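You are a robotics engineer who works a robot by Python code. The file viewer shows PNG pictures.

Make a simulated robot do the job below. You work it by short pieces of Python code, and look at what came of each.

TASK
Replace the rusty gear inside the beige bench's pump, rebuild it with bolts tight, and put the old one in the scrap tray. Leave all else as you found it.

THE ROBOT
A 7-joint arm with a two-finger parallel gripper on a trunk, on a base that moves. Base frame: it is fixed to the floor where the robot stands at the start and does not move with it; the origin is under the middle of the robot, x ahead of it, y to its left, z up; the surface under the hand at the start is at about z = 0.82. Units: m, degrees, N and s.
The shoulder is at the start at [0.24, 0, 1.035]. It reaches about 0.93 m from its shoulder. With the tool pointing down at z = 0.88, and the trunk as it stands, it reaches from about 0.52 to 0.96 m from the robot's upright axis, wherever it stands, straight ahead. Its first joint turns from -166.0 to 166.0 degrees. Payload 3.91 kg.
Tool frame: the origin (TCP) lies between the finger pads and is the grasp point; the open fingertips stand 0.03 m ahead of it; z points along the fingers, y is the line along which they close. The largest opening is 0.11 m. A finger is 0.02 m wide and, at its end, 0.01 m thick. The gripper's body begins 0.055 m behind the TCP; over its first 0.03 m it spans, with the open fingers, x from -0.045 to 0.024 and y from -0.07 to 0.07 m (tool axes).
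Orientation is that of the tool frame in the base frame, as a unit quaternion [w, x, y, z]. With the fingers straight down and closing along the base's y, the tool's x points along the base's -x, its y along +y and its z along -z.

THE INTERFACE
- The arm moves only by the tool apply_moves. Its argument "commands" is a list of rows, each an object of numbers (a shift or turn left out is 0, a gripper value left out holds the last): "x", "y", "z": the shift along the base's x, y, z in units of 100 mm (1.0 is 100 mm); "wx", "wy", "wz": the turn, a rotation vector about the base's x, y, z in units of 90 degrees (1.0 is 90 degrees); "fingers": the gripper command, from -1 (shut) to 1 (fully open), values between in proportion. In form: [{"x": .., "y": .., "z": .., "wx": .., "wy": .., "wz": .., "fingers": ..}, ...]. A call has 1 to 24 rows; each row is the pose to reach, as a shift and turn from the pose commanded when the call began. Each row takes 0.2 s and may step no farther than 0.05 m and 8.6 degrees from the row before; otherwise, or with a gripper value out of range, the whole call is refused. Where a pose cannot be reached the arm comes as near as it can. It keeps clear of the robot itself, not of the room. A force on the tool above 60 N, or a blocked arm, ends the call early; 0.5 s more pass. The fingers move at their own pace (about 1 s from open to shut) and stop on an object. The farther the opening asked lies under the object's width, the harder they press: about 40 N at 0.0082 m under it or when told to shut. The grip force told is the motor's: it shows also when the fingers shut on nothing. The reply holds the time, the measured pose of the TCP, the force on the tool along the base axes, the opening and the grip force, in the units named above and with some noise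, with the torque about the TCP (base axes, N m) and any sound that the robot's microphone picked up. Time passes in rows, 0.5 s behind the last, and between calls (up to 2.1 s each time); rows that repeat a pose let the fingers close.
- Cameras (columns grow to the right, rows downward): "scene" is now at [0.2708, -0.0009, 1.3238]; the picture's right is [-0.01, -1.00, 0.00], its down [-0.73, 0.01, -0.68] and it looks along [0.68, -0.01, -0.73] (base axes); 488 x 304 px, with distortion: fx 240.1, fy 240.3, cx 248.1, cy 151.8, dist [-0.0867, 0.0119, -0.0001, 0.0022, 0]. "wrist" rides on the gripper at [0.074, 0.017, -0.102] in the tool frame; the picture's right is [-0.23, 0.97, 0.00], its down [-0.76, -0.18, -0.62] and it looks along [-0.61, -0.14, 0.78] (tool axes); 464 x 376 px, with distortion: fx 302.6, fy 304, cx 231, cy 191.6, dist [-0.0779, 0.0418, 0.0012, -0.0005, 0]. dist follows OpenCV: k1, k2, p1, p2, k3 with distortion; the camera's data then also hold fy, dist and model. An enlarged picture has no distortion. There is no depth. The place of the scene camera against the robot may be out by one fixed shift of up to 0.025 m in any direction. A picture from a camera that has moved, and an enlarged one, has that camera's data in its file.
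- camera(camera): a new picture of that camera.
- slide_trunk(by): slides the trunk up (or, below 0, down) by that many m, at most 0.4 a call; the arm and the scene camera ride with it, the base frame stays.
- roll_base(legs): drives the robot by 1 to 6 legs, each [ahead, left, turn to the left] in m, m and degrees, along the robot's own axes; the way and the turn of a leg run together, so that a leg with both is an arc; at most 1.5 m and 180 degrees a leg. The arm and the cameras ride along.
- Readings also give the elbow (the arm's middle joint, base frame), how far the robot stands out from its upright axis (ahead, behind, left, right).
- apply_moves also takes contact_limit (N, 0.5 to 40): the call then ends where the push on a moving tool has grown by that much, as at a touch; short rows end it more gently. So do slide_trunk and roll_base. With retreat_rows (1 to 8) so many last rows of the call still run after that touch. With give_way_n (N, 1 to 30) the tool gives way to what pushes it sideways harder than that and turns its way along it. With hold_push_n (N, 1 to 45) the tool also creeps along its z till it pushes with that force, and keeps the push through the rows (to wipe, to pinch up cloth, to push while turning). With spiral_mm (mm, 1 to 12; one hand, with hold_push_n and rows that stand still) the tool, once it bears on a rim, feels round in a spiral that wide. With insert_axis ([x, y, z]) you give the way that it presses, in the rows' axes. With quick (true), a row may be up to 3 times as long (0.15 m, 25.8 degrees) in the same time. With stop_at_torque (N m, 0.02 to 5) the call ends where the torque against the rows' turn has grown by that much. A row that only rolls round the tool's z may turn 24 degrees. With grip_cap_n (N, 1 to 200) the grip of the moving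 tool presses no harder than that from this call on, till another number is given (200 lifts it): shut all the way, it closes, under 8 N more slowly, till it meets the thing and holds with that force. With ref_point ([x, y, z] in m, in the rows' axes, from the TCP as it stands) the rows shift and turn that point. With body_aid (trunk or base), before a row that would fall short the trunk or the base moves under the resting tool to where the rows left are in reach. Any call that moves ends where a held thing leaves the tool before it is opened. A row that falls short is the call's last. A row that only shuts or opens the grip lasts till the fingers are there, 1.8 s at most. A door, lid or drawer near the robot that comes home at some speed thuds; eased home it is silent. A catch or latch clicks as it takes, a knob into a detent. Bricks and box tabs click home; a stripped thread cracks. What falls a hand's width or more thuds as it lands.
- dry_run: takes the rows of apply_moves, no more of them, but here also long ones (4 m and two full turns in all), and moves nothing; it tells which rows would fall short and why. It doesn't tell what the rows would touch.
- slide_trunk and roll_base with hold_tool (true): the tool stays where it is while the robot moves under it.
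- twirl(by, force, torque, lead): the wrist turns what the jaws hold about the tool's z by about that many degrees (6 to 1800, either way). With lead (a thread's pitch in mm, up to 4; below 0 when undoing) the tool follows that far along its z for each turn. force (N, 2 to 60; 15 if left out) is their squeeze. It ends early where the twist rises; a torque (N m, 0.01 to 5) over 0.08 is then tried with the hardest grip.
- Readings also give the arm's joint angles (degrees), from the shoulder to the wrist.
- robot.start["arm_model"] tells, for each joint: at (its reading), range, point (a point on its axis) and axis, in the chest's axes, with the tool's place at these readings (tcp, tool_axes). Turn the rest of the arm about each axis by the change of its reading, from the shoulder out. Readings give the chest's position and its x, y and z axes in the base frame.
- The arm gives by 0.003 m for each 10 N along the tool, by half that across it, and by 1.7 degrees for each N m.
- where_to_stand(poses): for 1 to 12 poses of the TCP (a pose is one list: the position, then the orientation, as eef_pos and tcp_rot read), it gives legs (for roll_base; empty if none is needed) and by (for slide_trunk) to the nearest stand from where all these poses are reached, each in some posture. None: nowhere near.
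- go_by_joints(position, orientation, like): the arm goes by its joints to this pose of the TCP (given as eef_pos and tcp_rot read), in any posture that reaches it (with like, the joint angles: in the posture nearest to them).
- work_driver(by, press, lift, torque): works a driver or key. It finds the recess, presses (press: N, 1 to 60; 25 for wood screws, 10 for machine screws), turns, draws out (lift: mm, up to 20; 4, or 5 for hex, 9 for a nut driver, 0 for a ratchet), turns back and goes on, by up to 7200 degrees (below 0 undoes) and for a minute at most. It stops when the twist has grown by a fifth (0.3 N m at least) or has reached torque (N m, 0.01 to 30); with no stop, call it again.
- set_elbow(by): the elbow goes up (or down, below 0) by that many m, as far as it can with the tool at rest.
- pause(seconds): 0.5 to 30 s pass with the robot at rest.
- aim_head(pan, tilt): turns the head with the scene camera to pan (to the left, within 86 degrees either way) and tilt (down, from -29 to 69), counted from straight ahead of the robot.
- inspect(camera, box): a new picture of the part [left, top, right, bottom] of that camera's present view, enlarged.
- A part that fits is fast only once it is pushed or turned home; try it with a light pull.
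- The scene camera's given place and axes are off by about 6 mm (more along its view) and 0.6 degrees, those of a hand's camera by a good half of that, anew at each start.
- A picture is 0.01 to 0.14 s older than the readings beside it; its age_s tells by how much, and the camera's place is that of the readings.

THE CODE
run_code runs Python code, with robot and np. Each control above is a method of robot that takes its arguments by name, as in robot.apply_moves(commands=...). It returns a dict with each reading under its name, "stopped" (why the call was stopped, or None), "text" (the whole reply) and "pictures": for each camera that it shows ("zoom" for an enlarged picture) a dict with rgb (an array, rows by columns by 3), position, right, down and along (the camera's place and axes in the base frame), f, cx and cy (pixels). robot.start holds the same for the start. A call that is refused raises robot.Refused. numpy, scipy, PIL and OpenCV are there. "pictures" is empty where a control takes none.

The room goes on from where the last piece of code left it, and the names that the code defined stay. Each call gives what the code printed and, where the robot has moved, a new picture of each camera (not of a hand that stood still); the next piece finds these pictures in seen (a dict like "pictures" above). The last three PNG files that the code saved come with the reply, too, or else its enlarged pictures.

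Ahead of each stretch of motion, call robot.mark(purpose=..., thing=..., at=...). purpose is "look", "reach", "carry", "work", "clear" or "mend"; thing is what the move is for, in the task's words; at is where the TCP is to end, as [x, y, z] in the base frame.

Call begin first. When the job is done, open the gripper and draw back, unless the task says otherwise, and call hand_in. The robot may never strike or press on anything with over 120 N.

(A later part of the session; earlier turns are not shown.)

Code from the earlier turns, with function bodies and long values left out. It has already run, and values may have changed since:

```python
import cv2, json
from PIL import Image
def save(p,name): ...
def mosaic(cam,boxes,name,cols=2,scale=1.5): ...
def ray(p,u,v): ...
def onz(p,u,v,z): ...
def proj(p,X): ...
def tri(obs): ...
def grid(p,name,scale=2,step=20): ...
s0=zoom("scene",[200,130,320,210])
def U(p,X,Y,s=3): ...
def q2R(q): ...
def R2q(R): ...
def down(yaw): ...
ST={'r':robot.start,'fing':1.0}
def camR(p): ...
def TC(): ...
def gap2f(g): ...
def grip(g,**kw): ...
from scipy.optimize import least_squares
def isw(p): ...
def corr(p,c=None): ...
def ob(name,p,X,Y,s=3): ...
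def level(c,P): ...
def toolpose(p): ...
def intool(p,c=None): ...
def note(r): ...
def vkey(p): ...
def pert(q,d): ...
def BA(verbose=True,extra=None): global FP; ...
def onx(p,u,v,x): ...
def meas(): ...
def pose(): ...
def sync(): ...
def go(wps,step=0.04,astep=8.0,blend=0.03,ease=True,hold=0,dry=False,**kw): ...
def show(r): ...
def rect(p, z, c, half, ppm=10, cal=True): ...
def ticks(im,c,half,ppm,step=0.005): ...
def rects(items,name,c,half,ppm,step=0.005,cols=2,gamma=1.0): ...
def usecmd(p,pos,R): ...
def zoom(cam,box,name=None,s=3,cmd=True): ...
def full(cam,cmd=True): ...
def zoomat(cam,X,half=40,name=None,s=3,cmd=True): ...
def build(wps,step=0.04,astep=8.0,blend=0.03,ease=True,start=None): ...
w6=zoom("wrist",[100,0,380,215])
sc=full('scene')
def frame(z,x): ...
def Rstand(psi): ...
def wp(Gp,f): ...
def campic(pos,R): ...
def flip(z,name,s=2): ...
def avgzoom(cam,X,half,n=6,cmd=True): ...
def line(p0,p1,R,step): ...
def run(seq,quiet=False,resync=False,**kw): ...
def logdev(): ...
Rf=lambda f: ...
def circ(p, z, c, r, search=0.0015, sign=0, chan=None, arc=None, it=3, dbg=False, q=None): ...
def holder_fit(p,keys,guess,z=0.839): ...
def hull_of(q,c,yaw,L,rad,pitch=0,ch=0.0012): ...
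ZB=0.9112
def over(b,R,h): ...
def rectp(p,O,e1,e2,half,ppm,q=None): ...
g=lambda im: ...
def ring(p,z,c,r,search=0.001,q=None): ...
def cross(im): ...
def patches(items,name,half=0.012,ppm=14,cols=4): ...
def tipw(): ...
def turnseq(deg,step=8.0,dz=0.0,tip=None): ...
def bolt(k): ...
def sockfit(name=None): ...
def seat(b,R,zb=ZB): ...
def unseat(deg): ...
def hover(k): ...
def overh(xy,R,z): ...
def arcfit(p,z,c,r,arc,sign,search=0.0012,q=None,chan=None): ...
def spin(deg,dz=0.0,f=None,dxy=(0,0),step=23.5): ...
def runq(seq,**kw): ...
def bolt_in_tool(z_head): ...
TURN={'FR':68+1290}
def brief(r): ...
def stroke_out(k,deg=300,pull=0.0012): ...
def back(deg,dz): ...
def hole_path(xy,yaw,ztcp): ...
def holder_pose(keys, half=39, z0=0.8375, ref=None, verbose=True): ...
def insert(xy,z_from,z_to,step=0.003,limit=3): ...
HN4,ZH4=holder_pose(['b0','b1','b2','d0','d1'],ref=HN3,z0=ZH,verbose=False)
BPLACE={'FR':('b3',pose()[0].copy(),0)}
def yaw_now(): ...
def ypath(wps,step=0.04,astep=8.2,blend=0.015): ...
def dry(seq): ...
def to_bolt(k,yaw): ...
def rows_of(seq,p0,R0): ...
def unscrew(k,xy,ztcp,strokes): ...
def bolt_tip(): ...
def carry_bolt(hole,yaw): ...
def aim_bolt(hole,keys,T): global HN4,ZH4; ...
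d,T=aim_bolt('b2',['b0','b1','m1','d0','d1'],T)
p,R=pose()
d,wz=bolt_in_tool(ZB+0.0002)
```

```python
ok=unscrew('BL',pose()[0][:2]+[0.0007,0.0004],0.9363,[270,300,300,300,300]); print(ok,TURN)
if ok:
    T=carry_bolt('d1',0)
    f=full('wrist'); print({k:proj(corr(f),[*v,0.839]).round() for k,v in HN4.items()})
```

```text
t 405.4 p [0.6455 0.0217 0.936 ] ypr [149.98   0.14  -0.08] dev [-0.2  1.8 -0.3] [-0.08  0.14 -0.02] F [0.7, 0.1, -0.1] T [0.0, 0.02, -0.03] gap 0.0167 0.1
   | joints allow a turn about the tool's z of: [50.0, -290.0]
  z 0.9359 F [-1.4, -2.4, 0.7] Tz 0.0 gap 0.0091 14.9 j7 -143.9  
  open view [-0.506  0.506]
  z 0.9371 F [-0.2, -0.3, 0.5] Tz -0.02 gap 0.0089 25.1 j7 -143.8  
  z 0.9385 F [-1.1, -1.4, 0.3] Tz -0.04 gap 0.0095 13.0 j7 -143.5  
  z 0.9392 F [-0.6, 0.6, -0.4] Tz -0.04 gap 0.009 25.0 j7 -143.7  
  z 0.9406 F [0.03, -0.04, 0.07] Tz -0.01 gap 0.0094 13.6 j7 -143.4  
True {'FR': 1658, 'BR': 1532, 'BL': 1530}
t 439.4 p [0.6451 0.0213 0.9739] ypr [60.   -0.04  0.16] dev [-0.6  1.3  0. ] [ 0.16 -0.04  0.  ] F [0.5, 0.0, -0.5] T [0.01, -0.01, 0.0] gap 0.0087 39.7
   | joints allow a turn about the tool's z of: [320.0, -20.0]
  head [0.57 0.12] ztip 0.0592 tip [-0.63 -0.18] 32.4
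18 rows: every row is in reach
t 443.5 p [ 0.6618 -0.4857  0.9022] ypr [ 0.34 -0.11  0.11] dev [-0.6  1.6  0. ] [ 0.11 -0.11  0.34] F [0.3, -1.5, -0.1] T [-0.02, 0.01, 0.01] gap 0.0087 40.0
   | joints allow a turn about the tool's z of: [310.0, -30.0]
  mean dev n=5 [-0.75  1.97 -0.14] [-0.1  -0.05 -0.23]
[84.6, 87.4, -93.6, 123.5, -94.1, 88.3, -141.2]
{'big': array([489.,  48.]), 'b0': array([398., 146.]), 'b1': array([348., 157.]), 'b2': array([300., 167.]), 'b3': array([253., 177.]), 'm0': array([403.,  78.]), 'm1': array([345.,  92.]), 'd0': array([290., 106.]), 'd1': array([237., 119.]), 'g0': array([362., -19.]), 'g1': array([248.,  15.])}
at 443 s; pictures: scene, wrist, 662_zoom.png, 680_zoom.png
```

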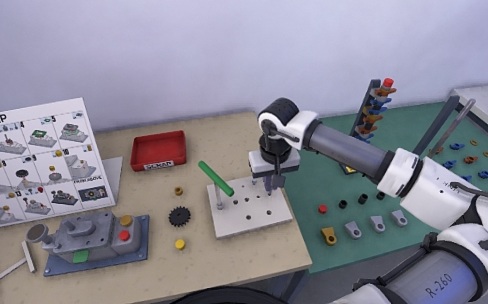

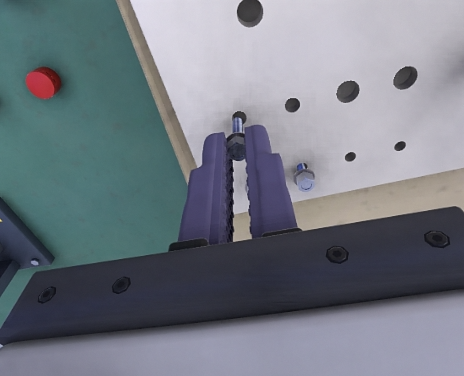

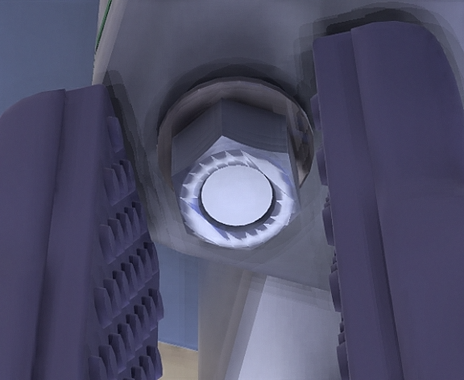

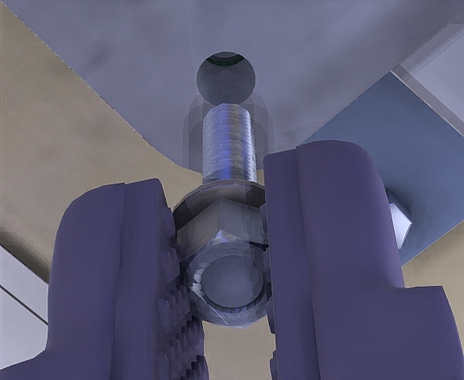

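```python
d,T=aim_bolt('d1',['b0','b1','m0','m1','d0'],T)
p,R=pose()
if np.linalg.norm(d)<0.0025:
    r=insert(p[:2]+d,p[2]-0.001,0.874); print('tip below top',ZH4-(pose()[0][2]-T[2]))
```

```text
rot -0.87 z 0.8394
  head [0.37 0.08] ztip 0.0588 tip [-0.5  -0.18] 57.4
  miss [-0.22  1.18] height 0.003924523555896897
t 445.4 p [ 0.6608 -0.4833  0.8904] ypr [0.34 0.   0.11] dev [-1.4  2.8  0. ] [0.11 0.   0.34] F [0.1, -0.4, -0.6] T [0.01, 0.02, 0.01] gap 0.0087 39.9
   | joints allow a turn about the tool's z of: [320.0, -30.0] | stopped in row 7: the force on the tool changed by as much as was asked; the commanded pose now lies on the row's line, as far along as the tool got
tip below top 0.007858591192953068
at 445 s; pictures: scene, wrist, a.png
```

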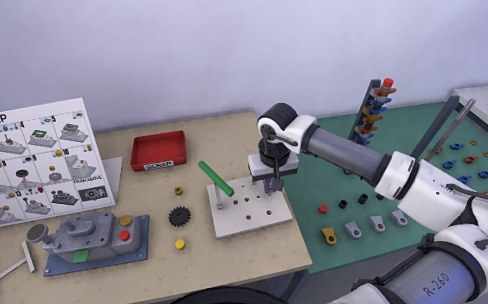

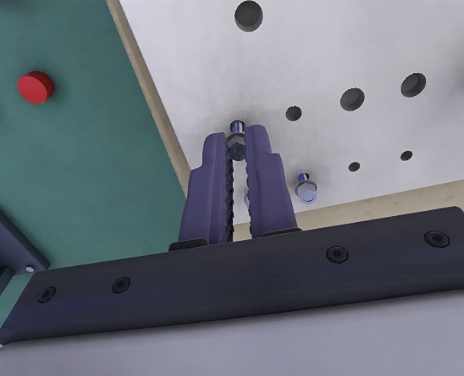

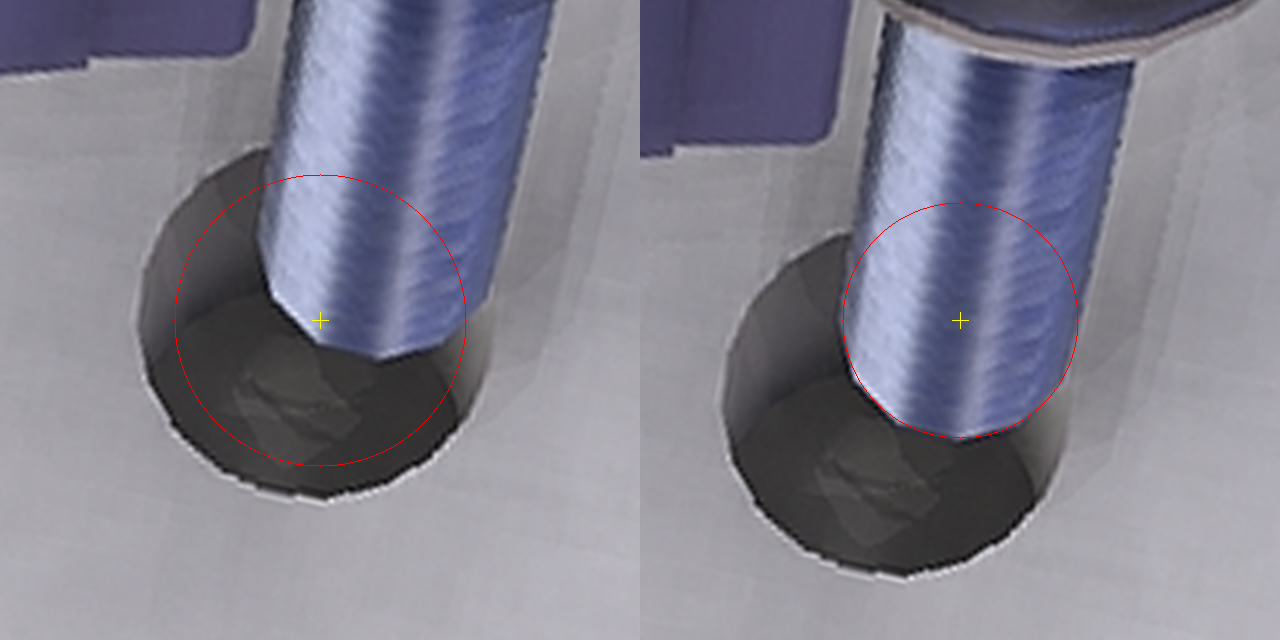

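```python
BPLACE['BL']=('d1',pose()[0].copy(),0)
robot.mark(purpose="clear",thing="cover bolt in the holder",at=list(pose()[0]+[0,0,0.03]))
grip(0.0175)
wz=zoomat('wrist',pose()[0]+[0,0,-0.04],45,'a.png',2)
```

```text
t 446.1 p [ 0.6608 -0.4833  0.8904] ypr [0.34 0.   0.11] dev [-1.4  2.8  0. ] [0.11 0.   0.34] F [0.0, 0.7, 0.3] T [-0.01, 0.02, -0.02] gap 0.0173 0.0
   | mean force: [0.0, -0.05, -0.16] | joints allow a turn about the tool's z of: [320.0, -30.0]
at 446 s; pictures: scene, wrist, a.png
```

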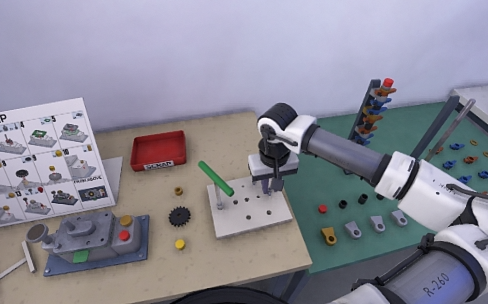

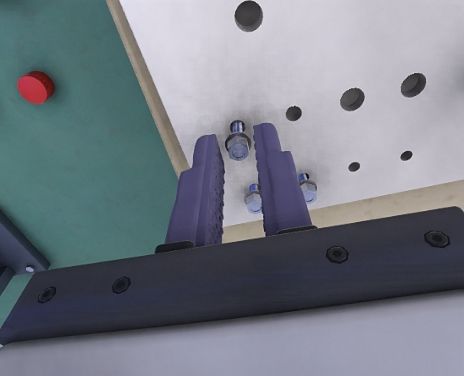

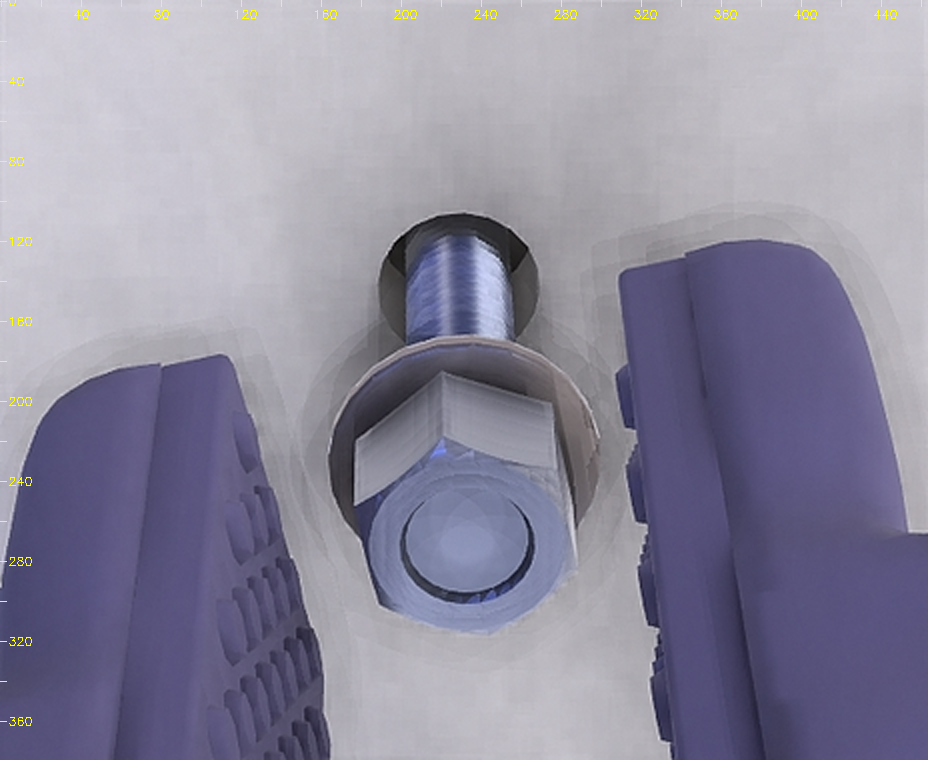

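```python
OFF=np.array([0.0002,-0.0010,0]); TURN['FL']=59
to_bolt('FL',-211)
d,wz=bolt_in_tool(ZB+0.0002); print(d*1000); grid(wz,'a.png',2)
```

```text
29 rows: every row is in reach
t 452.8 p [0.584  0.0216 0.9528] ypr [149.26   0.11   0.03] dev [ 0.5  1.9 -0.2] [0.03 0.11 0.26] F [-0.5, 0.2, -0.3] T [0.0, 0.01, 0.01] gap 0.0173 0.0
   | joints allow a turn about the tool's z of: [40.0, -310.0]
  mean dev n=6 [-0.54  1.96 -0.16] [-0.09 -0.06 -0.23]
[5.5, 104.2, -96.7, 112.4, -79.2, 78.5, 135.9]
[-0.8185  0.4613]
at 453 s; pictures: scene, wrist, a.png
```

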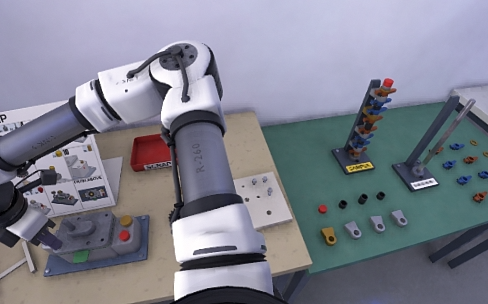

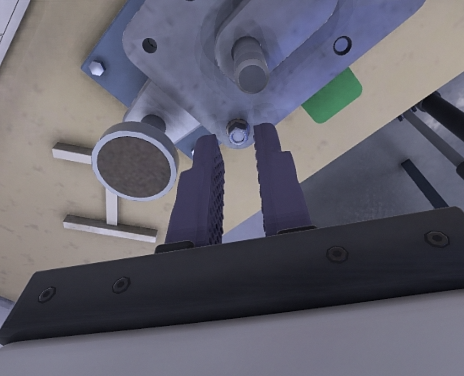

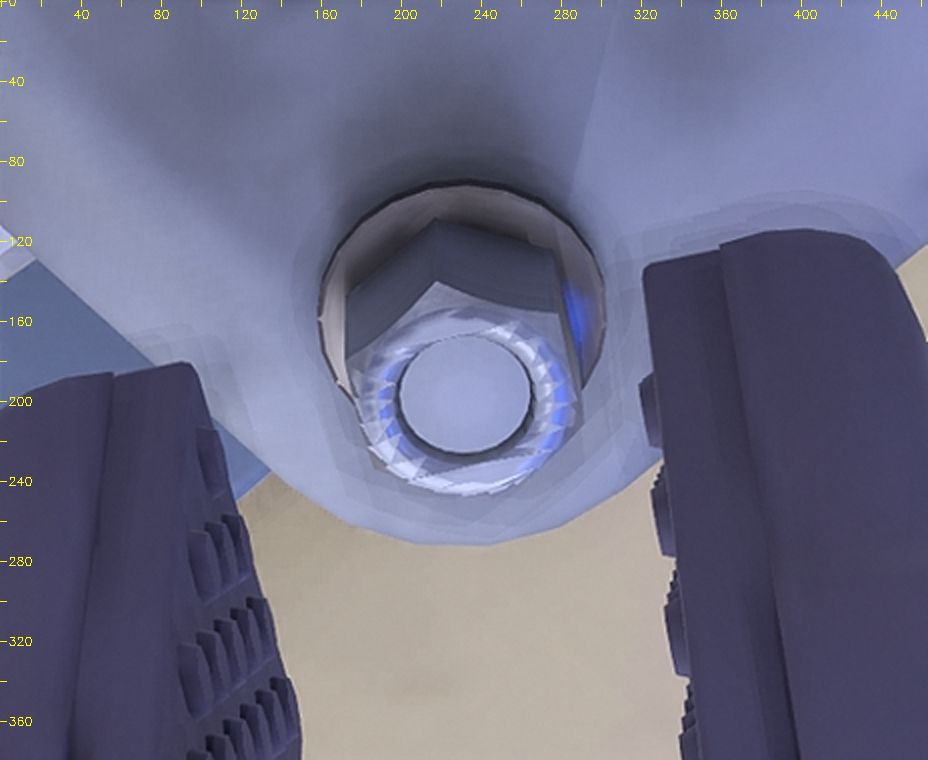

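```python
ok=unscrew('FL',pose()[0][:2]+[-0.0004,0.0002],0.9363,[280,300,300,300,300]); print(ok,TURN)
if ok:
    T=carry_bolt('b1',-236)
    f=full('wrist'); print({k:proj(corr(f),[*v,0.839]).round() for k,v in HN4.items()})
```

```text
t 454.0 p [0.5834 0.0221 0.9353] ypr [149.26   0.11   0.03] dev [ 0.3  2.2 -1. ] [0.03 0.11 0.26] F [0.5, -0.8, 0.4] T [0.01, 0.01, 0.01] gap 0.0167 0.2
   | joints allow a turn about the tool's z of: [40.0, -310.0]
  z 0.9369 F [2.2, -1.9, 0.2] Tz -0.01 gap 0.0089 15.1 j7 -142.8  
  open view [ 0.7143 -0.1042]
  z 0.938 F [3.4, -0.3, 1.2] Tz -0.03 gap 0.0091 25.4 j7 -142.7  
  z 0.9384 F [0.1, 0.2, 0.9] Tz -0.01 gap 0.0091 13.7 j7 -142.6  
  z 0.9389 F [2.5, -1.0, -0.3] Tz -0.03 gap 0.0091 25.0 j7 -142.9  
  z 0.9403 F [1.43, -0.4, 0.16] Tz -0.02 gap 0.0094 13.5 j7 -142.7  
True {'FR': 1658, 'BR': 1532, 'BL': 1530, 'FL': 1539}
t 488.3 p [0.5823 0.0225 0.9741] ypr [69.32 -0.07 -0.09] dev [-0.8  2.6  0.2] [-0.09 -0.06  0.32] F [1.0, 0.5, 0.3] T [0.02, 0.0, -0.01] gap 0.0083 39.8
   | joints allow a turn about the tool's z of: [320.0, -30.0]
  head [ 0.94 -0.37] ztip 0.0598 tip [-0.58 -0.18] 22.8
41 rows: every row is in reach
t 497.3 p [ 0.7049 -0.419   0.9036] ypr [124.21   0.05  -0.1 ] dev [-0.   1.9  0.4] [-0.1   0.05  0.21] F [-0.1, 0.3, 0.2] T [0.0, 0.01, 0.0] gap 0.0083 40.3
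   | joints allow a turn about the tool's z of: [70.0, -270.0]
  mean dev n=7 [-0.47  1.95 -0.08] [-0.09 -0.04 -0.23]
[69.6, 102.9, -102.4, 119.3, -84.4, 73.2, 103.4]
{'big': array([265., 222.]), 'b0': array([221., 161.]), 'b1': array([237., 118.]), 'b2': array([257.,  67.]), 'b3': array([281.,   3.]), 'm0': array([283., 178.]), 'm1': array([304., 140.]), 'd0': array([329.,  93.]), 'd1': array([359.,  37.]), 'g0': array([365., 174.]), 'g1': array([417., 103.])}
at 497 s; pictures: scene, wrist, 721_zoom.png, 739_zoom.png
```

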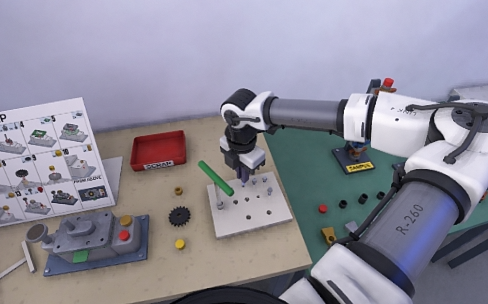

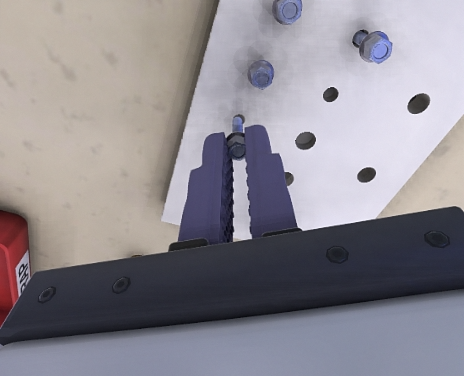

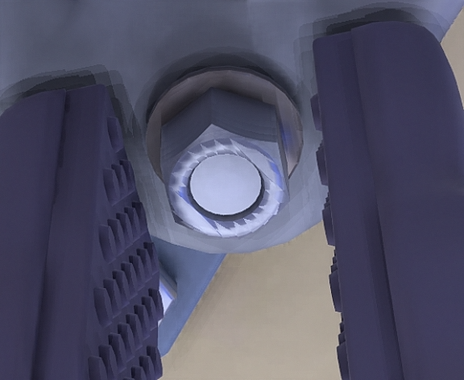

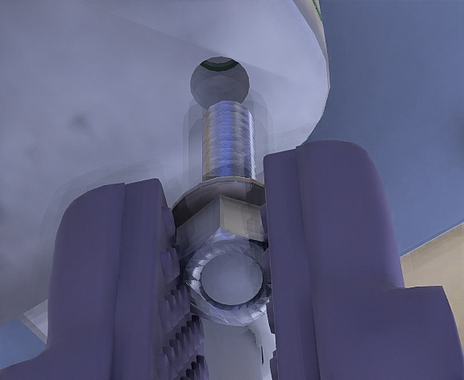

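```python
d,T=aim_bolt('b1',['m1','d0','g0','g1'],T)
```

```text
rot -0.59 z 0.8391
  head [0.94 0.12] ztip 0.0598 tip [-0.55 -0.2 ] 30.6
  miss [-1.56  0.48] height 0.004323814687122618
at 497 s; pictures: a.png
```

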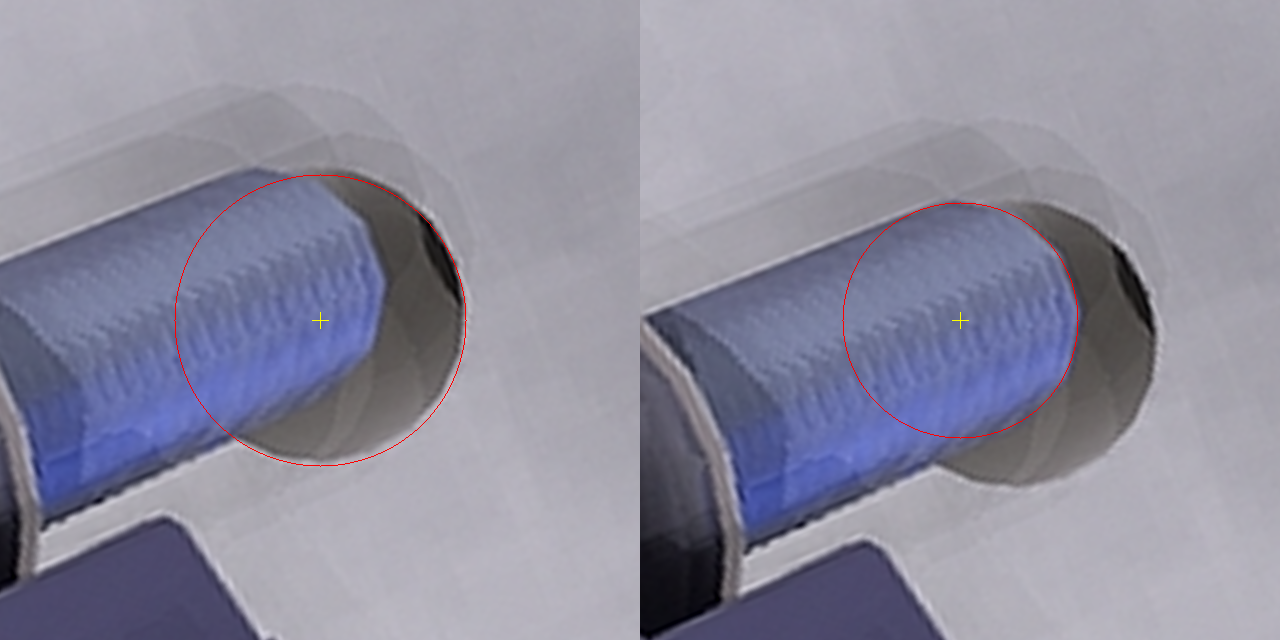

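```python
p,R=pose()
r=insert(p[:2]+[-0.0014,0.0005],p[2]-0.001,0.874); print('tip below top',ZH4-(pose()[0][2]-T[2]))
CC=np.array([0.6145,-0.0282])
rects([(w6,0.903),(w6,0.920)],'a.png',CC,0.07,5,0.01,cols=2)
S0=dict(robot.start['pictures']['scene']); S0['cam']='scene'
rects([(S0,0.829),(sc,0.829)],'b.png',[0.6,0.17],0.12,3,0.02,cols=2)
q=corr(s0); print('cover front face',onx(*U(q,600,530),0.5735),onx(*U(q,600,571),0.5735),onx(*U(q,600,578),0.5735),'boss',onx(*U(q,730,400),0.6005),onx(*U(q,730,338),0.6005))
```

```text
t 499.8 p [ 0.7031 -0.4193  0.883 ] ypr [124.21   0.05  -0.1 ] dev [-0.4  1.1  0. ] [-0.1   0.05  0.21] F [0.9, -0.6, 0.2] T [-0.01, -0.01, 0.02] gap 0.0083 40.3
   | joints allow a turn about the tool's z of: [70.0, -270.0] | stopped in row 10: the force on the tool changed by as much as was asked; the commanded pose now lies on the row's line, as far along as the tool got
tip below top 0.015819883779717436
cover front face [ 0.5735 -0.0049  0.8993] [ 0.5735 -0.005   0.8867] [ 0.5735 -0.005   0.8845] boss [ 0.6005 -0.03    0.9036] [ 0.6005 -0.0292  0.9214]
at 500 s; pictures: scene, wrist, a.png, b.png
```

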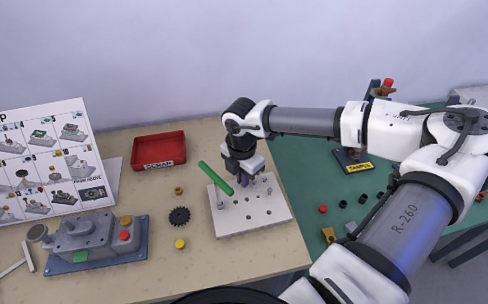

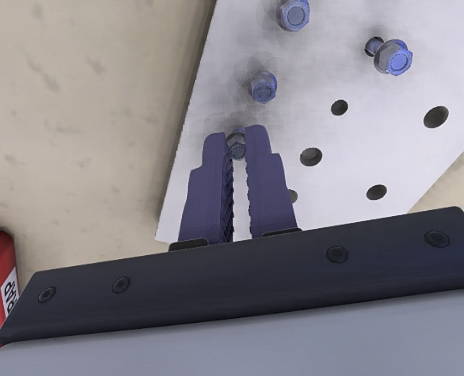

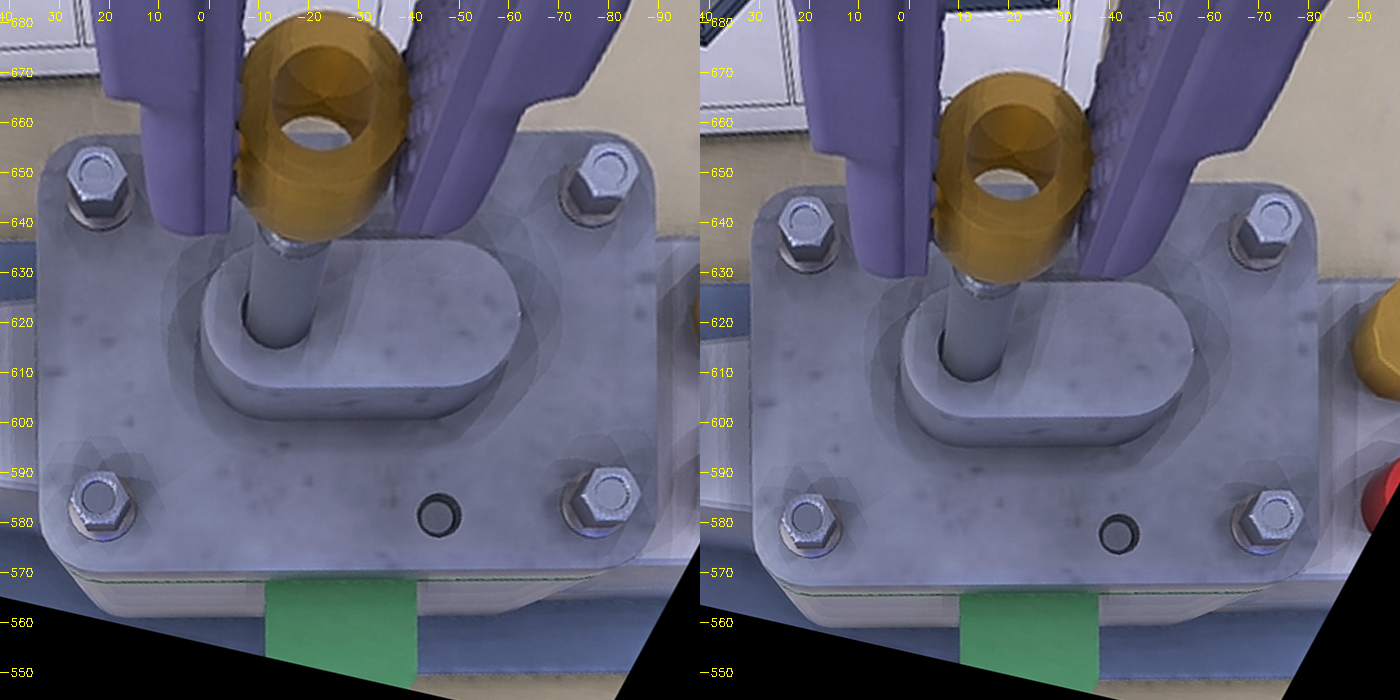

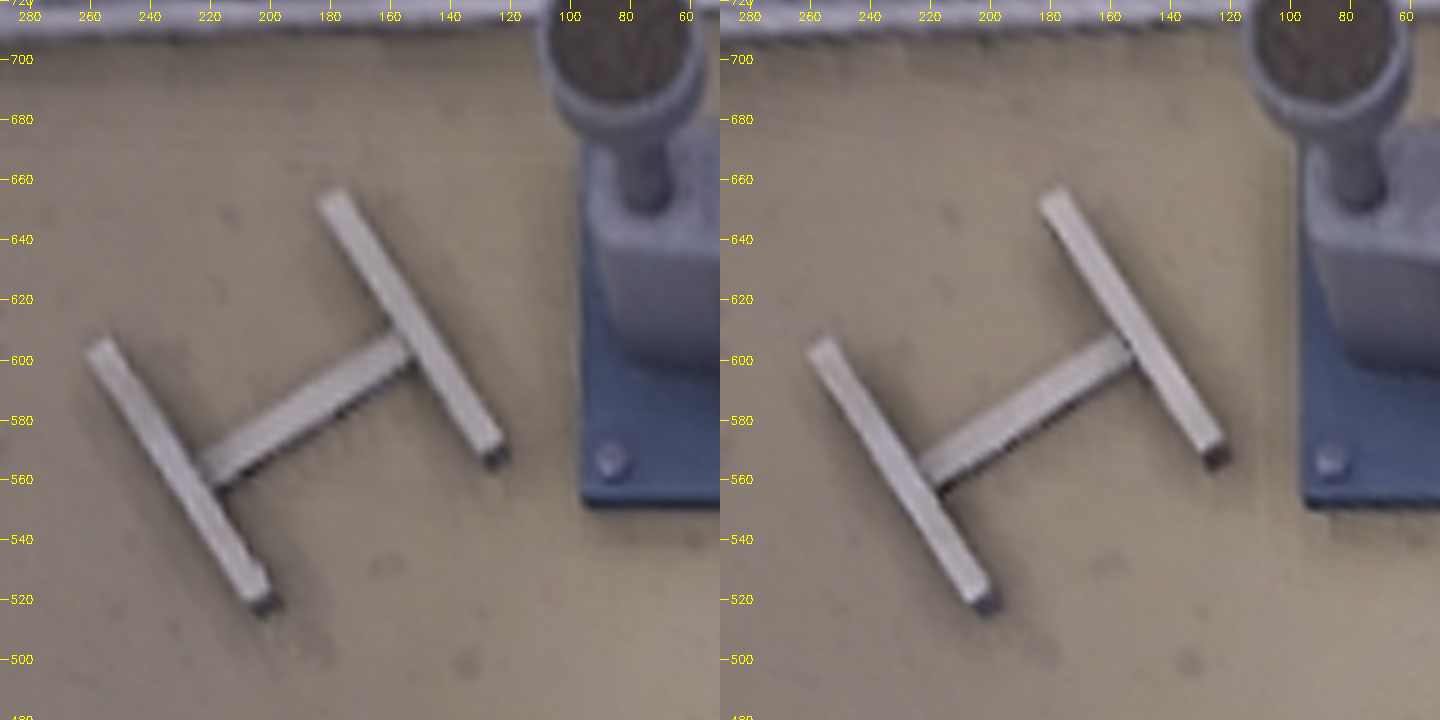

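```python
BPLACE['FL']=('b1',pose()[0].copy(),-236)
robot.mark(purpose="clear",thing="cover bolt in the holder",at=list(pose()[0]+[0,0,0.03]))
grip(0.0175)
OFF=np.array([0.0001,-0.0010,0]); C=CC+OFF[:2]
robot.mark(purpose="reach",thing="pump cover",at=[*C,0.936])
p,R=pose(); y0=yaw_now(); Y=lambda f:y0+(-90-y0)*f
sq=ypath([(p+[0,0,0.03],y0,None),([p[0],p[1],1.0],Y(0.04),0.042),([0.69,-0.40,1.045],Y(0.2),None),([0.655,-0.25,1.045],Y(0.55),None),([C[0],C[1]-0.01,1.015],Y(0.97),None),([*C,0.985],-90,None)])
if dry(sq): r=run(sq); logdev(); print(r['joint angles'])
# landmarks on the cover: holes at design places
LM={'hFL':(-0.031,0.049,0.903,0.0036),'hFR':(-0.031,-0.049,0.903,0.0036),'hBL':(0.031,0.049,0.903,0.0036),'hBR':(0.031,-0.049,0.903,0.0036),'dF':(-0.033,-0.0184,0.903,0.0044),'dB':(0.033,0.0184,0.903,0.0044)}
f=full('wrist'); print({k:proj(corr(f),[C[0]+v[0],C[1]+v[1],v[2]]).round() for k,v in LM.items()})
```

```text
t 500.5 p [ 0.7025 -0.4192  0.883 ] ypr [124.21   0.11  -0.2 ] dev [-1.   1.2  0. ] [-0.2   0.11  0.21] F [-0.5, 0.1, 0.4] T [-0.01, 0.03, -0.01] gap 0.0176 0.2
   | mean force: [-0.23, 0.01, 0.16] | joints allow a turn about the tool's z of: [70.0, -270.0]
22 rows: every row is in reach
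t 505.3 p [ 0.6146 -0.0277  0.9845] ypr [-89.84  -0.08  -0.24] dev [-0.   1.5 -0.5] [-0.24 -0.08  0.16] F [0.7, 1.3, 0.4] T [-0.04, 0.01, 0.02] gap 0.0416 0.1
   | joints allow a turn about the tool's z of: [170.0, -180.0]
  mean dev n=8 [-0.41  1.89 -0.13] [-0.09 -0.07 -0.22]
[14.7, 101.1, -89.0, 114.8, -79.5, 86.5, 9.8]
{'hFL': array([166.,  38.]), 'hFR': array([211., 174.]), 'hBL': array([273.,  11.]), 'hBR': array([292., 159.]), 'dF': array([196., 140.]), 'dB': array([284.,  66.])}
at 505 s; pictures: scene, wrist
```

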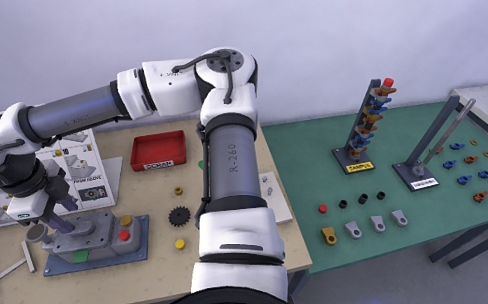

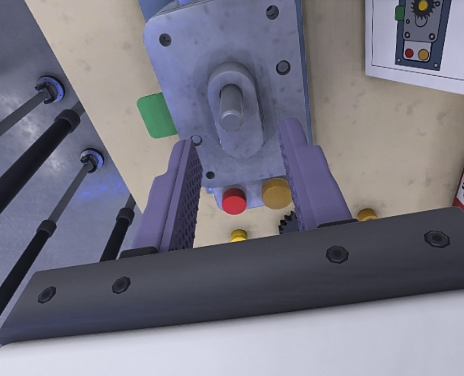

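```python
def fitobj(LMd,keys,guess,half=39,sign=1,tilt=False,verbose=True,search=0.003,pics=None):
    # guess=(x,y,dz,yaw deg); landmarks are horizontal circles (x,y,z,r)
    def place(g,v):
        t=np.radians(g[3]); return np.array([g[0]+v[0]*np.cos(t)-v[1]*np.sin(t),g[1]+v[0]*np.sin(t)+v[1]*np.cos(t),v[2]+g[2]])
    rays=[]
    for k in keys:
        v=LMd[k]; X=place(guess,v); w=zoomat('wrist',X,half) if pics is None else pics[k]
        c,r_,e=circ(w,X[2],X,v[3],search=search,sign=sign if len(v)<5 else v[4],chan=None if len(v)<6 else v[5],it=5); o=corr(w)['position']; d=np.r_[c,X[2]]-o; rays.append((o,d/np.linalg.norm(d)))
        if verbose: print('  ',k,((c-X[:2])*1000).round(2),round(r_*2000,2),round(e*1000,3))
    def res(g): return np.concatenate([np.cross(place(g,LMd[k])-o,d) for k,(o,d) in zip(keys,rays)]+[[(g[2]-guess[2])*0.03]])*1000
    s=least_squares(res,guess,x_scale=[1e-3,1e-3,1e-3,0.1]); print('  fit',s.x,'rms',np.sqrt(np.mean(s.fun**2)).round(3)); return s.x
g=fitobj(LM,['hFL','hFR','hBL','dB'],[*C,0,0])
```

```text
hFL [-0.81 -0.89] 7.15 0.016
   hFR [-0.49 -0.99] 7.12 0.015
   hBL [-1.21  0.32] 5.13 0.124
   dB [-0.6  -1.07] 8.9 0.017
  fit [ 0.614  -0.0297  0.0006  0.3807] rms 0.277
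at 505 s; pictures: 770_zoom.png, 772_zoom.png, 774_zoom.png
```

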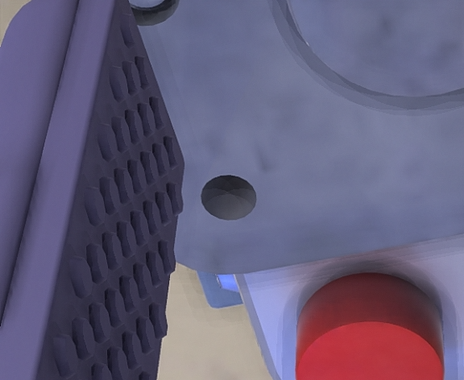

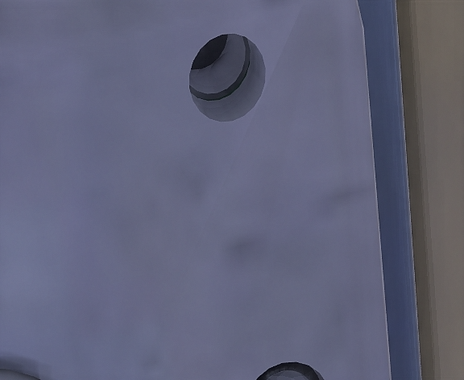

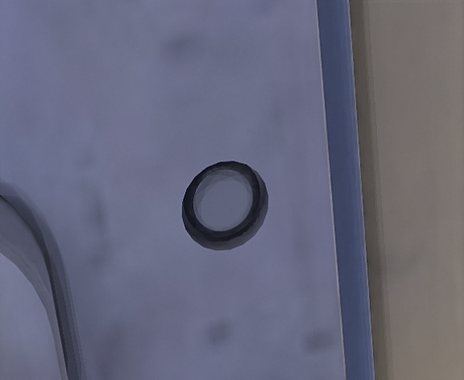

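```python
C=np.array([0.6139,-0.0302]); R9=down(-90)
r=go([([*C,0.975],R9,None),([*C,0.9362],R9,None)],step=0.015,blend=0)
r=grip(0.0)
COVER_GRIP=pose(); wcv0=zoom('wrist',[60,0,400,275])
robot.mark(purpose="carry",thing="pump cover off the pump",at=[*C,1.015])
p,R=pose()
r=run(line(p,p+[0,0,0.016],R,0.003),contact_limit=20)
sb=zoomat('scene',[*C,0.89],60,'a.png',2)
```

```text
t 506.6 p [ 0.6142 -0.0282  0.9359] ypr [-90.16   0.    -0.16] dev [ 0.3  2.  -0.3] [-0.16 -0.   -0.16] F [-0.2, -0.1, 0.8] T [-0.02, 0.0, -0.02] gap 0.0416 0.0
   | joints allow a turn about the tool's z of: [170.0, -180.0]
t 507.4 p [ 0.6144 -0.0281  0.9359] ypr [-89.84  -0.08  -0.08] dev [ 0.5  2.1 -0.3] [-0.08 -0.08  0.16] F [-0.5, 0.4, -0.7] T [0.01, 0.01, 0.07] gap 0.0265 39.9
   | mean force: [0.15, -0.16, -0.15] | joints allow a turn about the tool's z of: [170.0, -180.0]
t 509.0 p [ 0.6145 -0.028   0.9518] ypr [-90.    -0.08  -0.08] dev [ 0.6  2.2 -0.4] [-0.08 -0.08 -0.  ] F [0.2, -0.4, -3.4] T [0.0, 0.04, 0.0] gap 0.0265 40.6
   | joints allow a turn about the tool's z of: [170.0, -180.0]
at 509 s; pictures: scene, wrist, a.png
```

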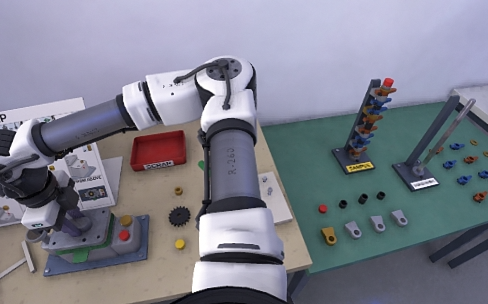

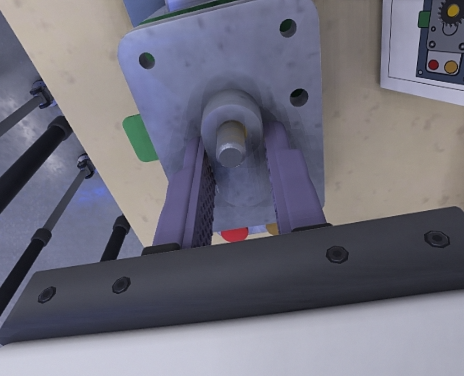

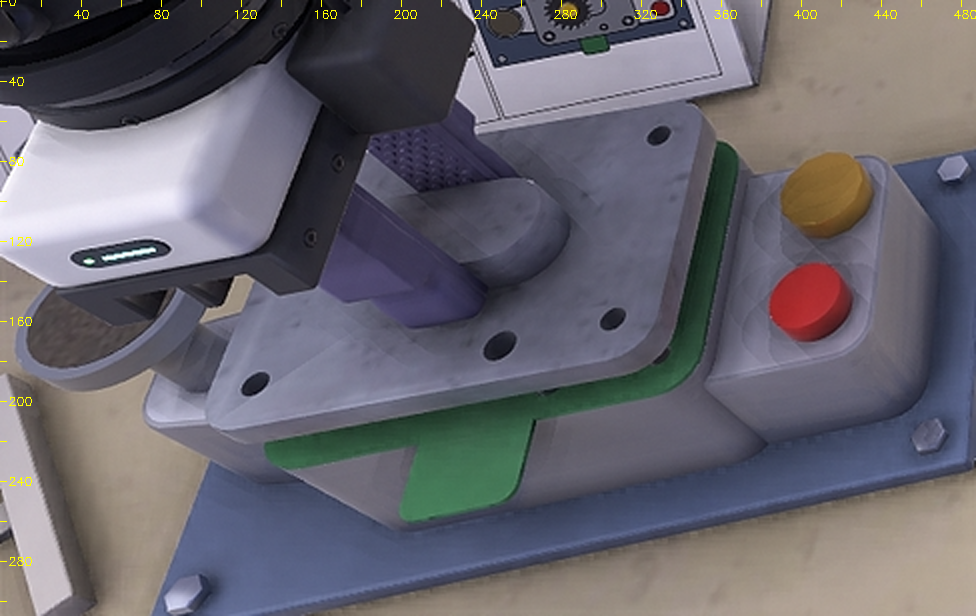

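```python
p,R=pose()
r=run(line(p,p+[0,0,0.063],R,0.005),contact_limit=8)
sb=zoomat('scene',[*C,0.90],50,'a.png',3)
wcv1=zoom('wrist',[60,0,400,275],'b.png',2)
```

```text
t 512.0 p [ 0.6142 -0.0279  1.0149] ypr [-90.16  -0.08  -0.08] dev [ 0.3  2.3 -0.3] [-0.08 -0.08 -0.16] F [0.1, -0.2, -3.4] T [0.02, 0.0, -0.01] gap 0.0265 40.1
   | joints allow a turn about the tool's z of: [170.0, -180.0]
at 512 s; pictures: scene, wrist, a.png, b.png
```

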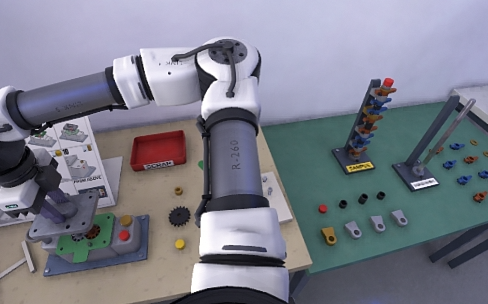

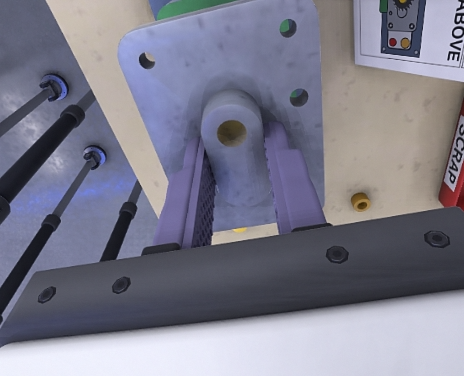

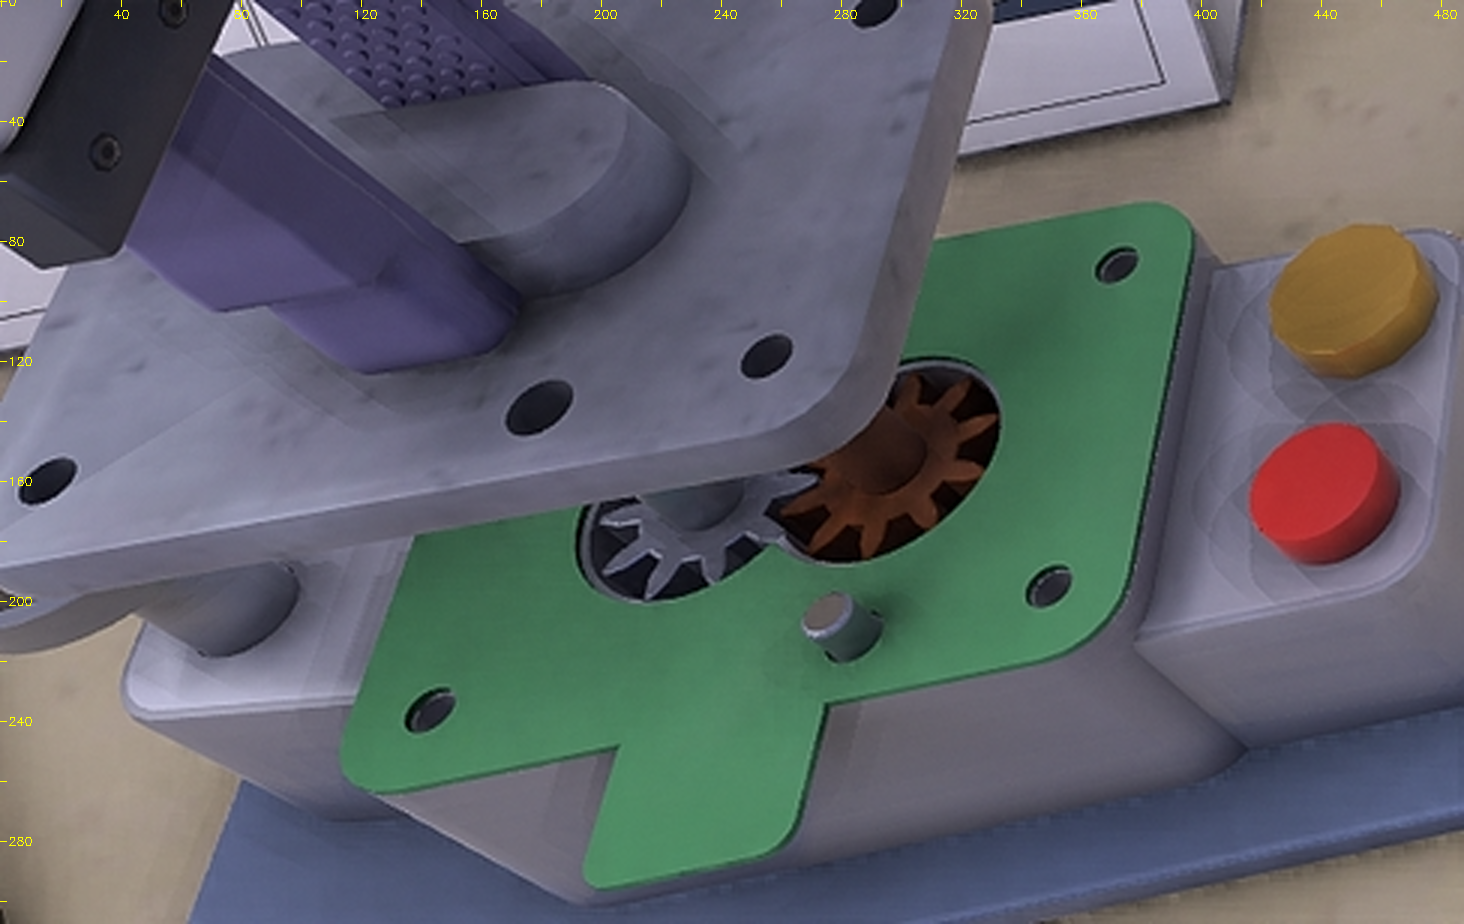

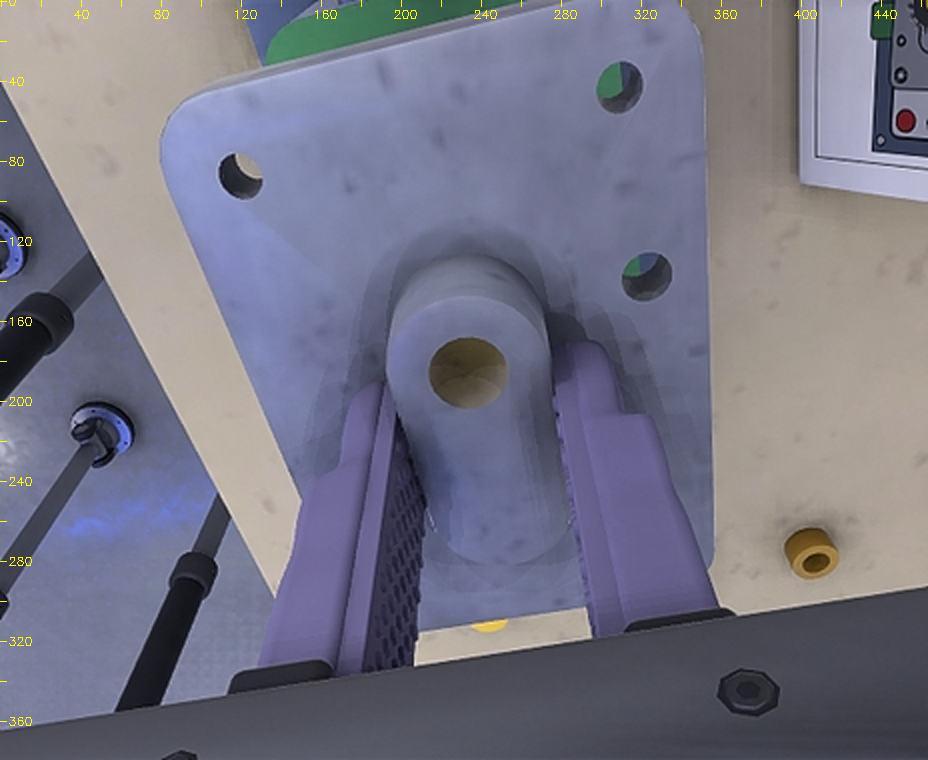

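```python
HXY=np.array([0.587,0.191])
robot.mark(purpose="carry",thing="pump cover to the H-shaped rest",at=[*HXY,0.877])
p,R=pose()
sq=ypath([([0.612,0.0,1.02],-87,None),([0.590,0.17,1.01],-60,None),([*HXY,0.97],-57,None),([*HXY,0.888],-57,None)],step=0.035,blend=0.02)
if dry(sq): r=run(sq); logdev()
wcv=zoom('wrist',[0,0,464,376],'a.png',2)
```

```text
11 rows: every row is in reach
t 514.8 p [0.5876 0.1937 0.8867] ypr [-56.72   0.05  -0.1 ] dev [ 0.6  2.7 -1.3] [-0.1   0.05  0.28] F [1.0, 0.8, -4.7] T [0.0, 0.02, -0.03] gap 0.0265 39.7
   | joints allow a turn about the tool's z of: [190.0, -140.0]
  mean dev n=9 [-0.3   1.99 -0.26] [-0.07 -0.07 -0.23]
at 515 s; pictures: scene, wrist, a.png
```

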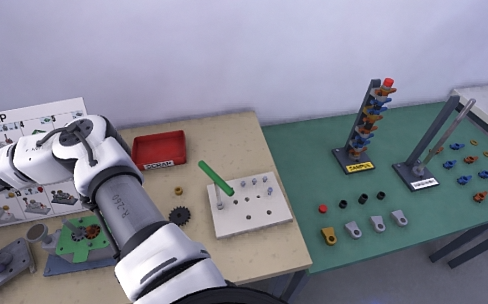

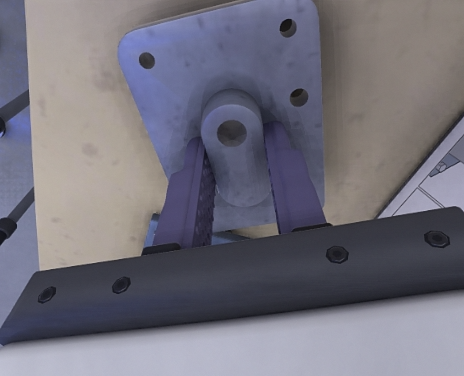

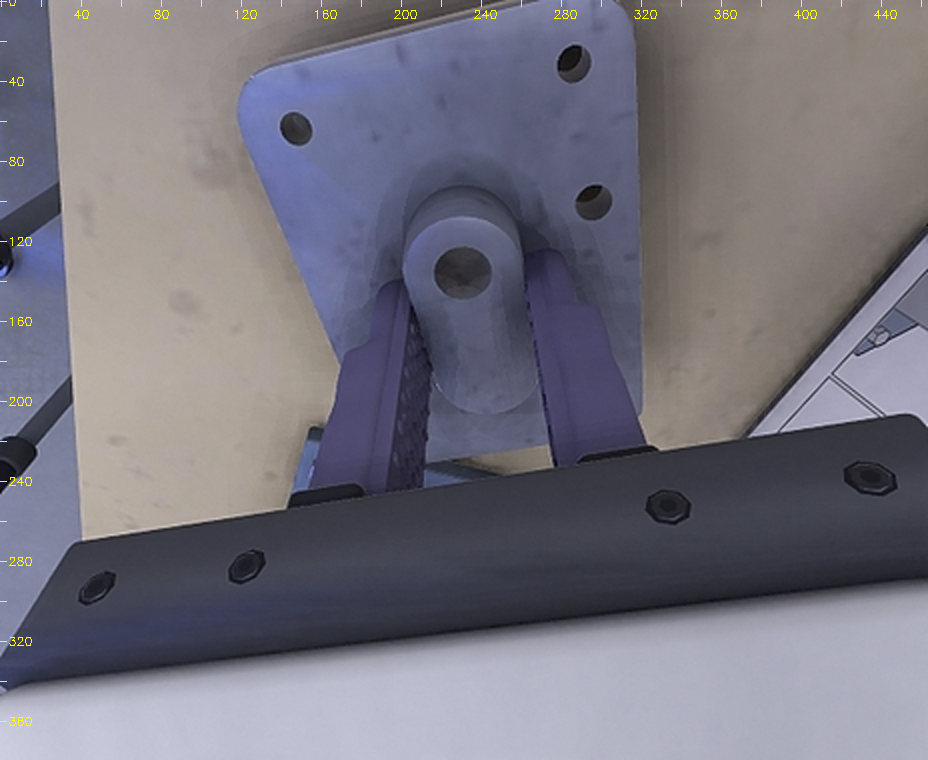

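```python
p,R=pose()
r=run(line(p,[p[0],p[1],0.86],R,0.003),contact_limit=5)
COVER_REST=pose()
if r['stopped']:
    robot.mark(purpose="clear",thing="pump cover on its rest",at=list(pose()[0]+[0,0,0.03]))
    grip(0.042)
wcv2=zoom('wrist',[60,0,400,275],'a.png',2)
sb=zoom('scene',[0,205,130,290],'b.png',2)
```

```text
t 516.6 p [0.5867 0.1939 0.8751] ypr [-56.72  -0.05  -0.16] dev [-0.3  2.9  0. ] [-0.16 -0.05  0.28] F [0.6, -0.2, -2.0] T [-0.03, -0.1, -0.01] gap 0.0265 39.6
   | joints allow a turn about the tool's z of: [190.0, -140.0] | stopped in row 7: the force on the tool changed by as much as was asked; the commanded pose now lies on the row's line, as far along as the tool got
t 517.4 p [0.5867 0.194  0.8751] ypr [-56.72  -0.05  -0.16] dev [-0.3  3.   0. ] [-0.16 -0.05  0.28] F [-0.3, -0.4, -0.2] T [0.0, 0.01, 0.01] gap 0.0426 0.1
   | mean force: [0.04, 0.18, -0.56] | joints allow a turn about the tool's z of: [190.0, -140.0]
at 517 s; pictures: scene, wrist, a.png, b.png
```

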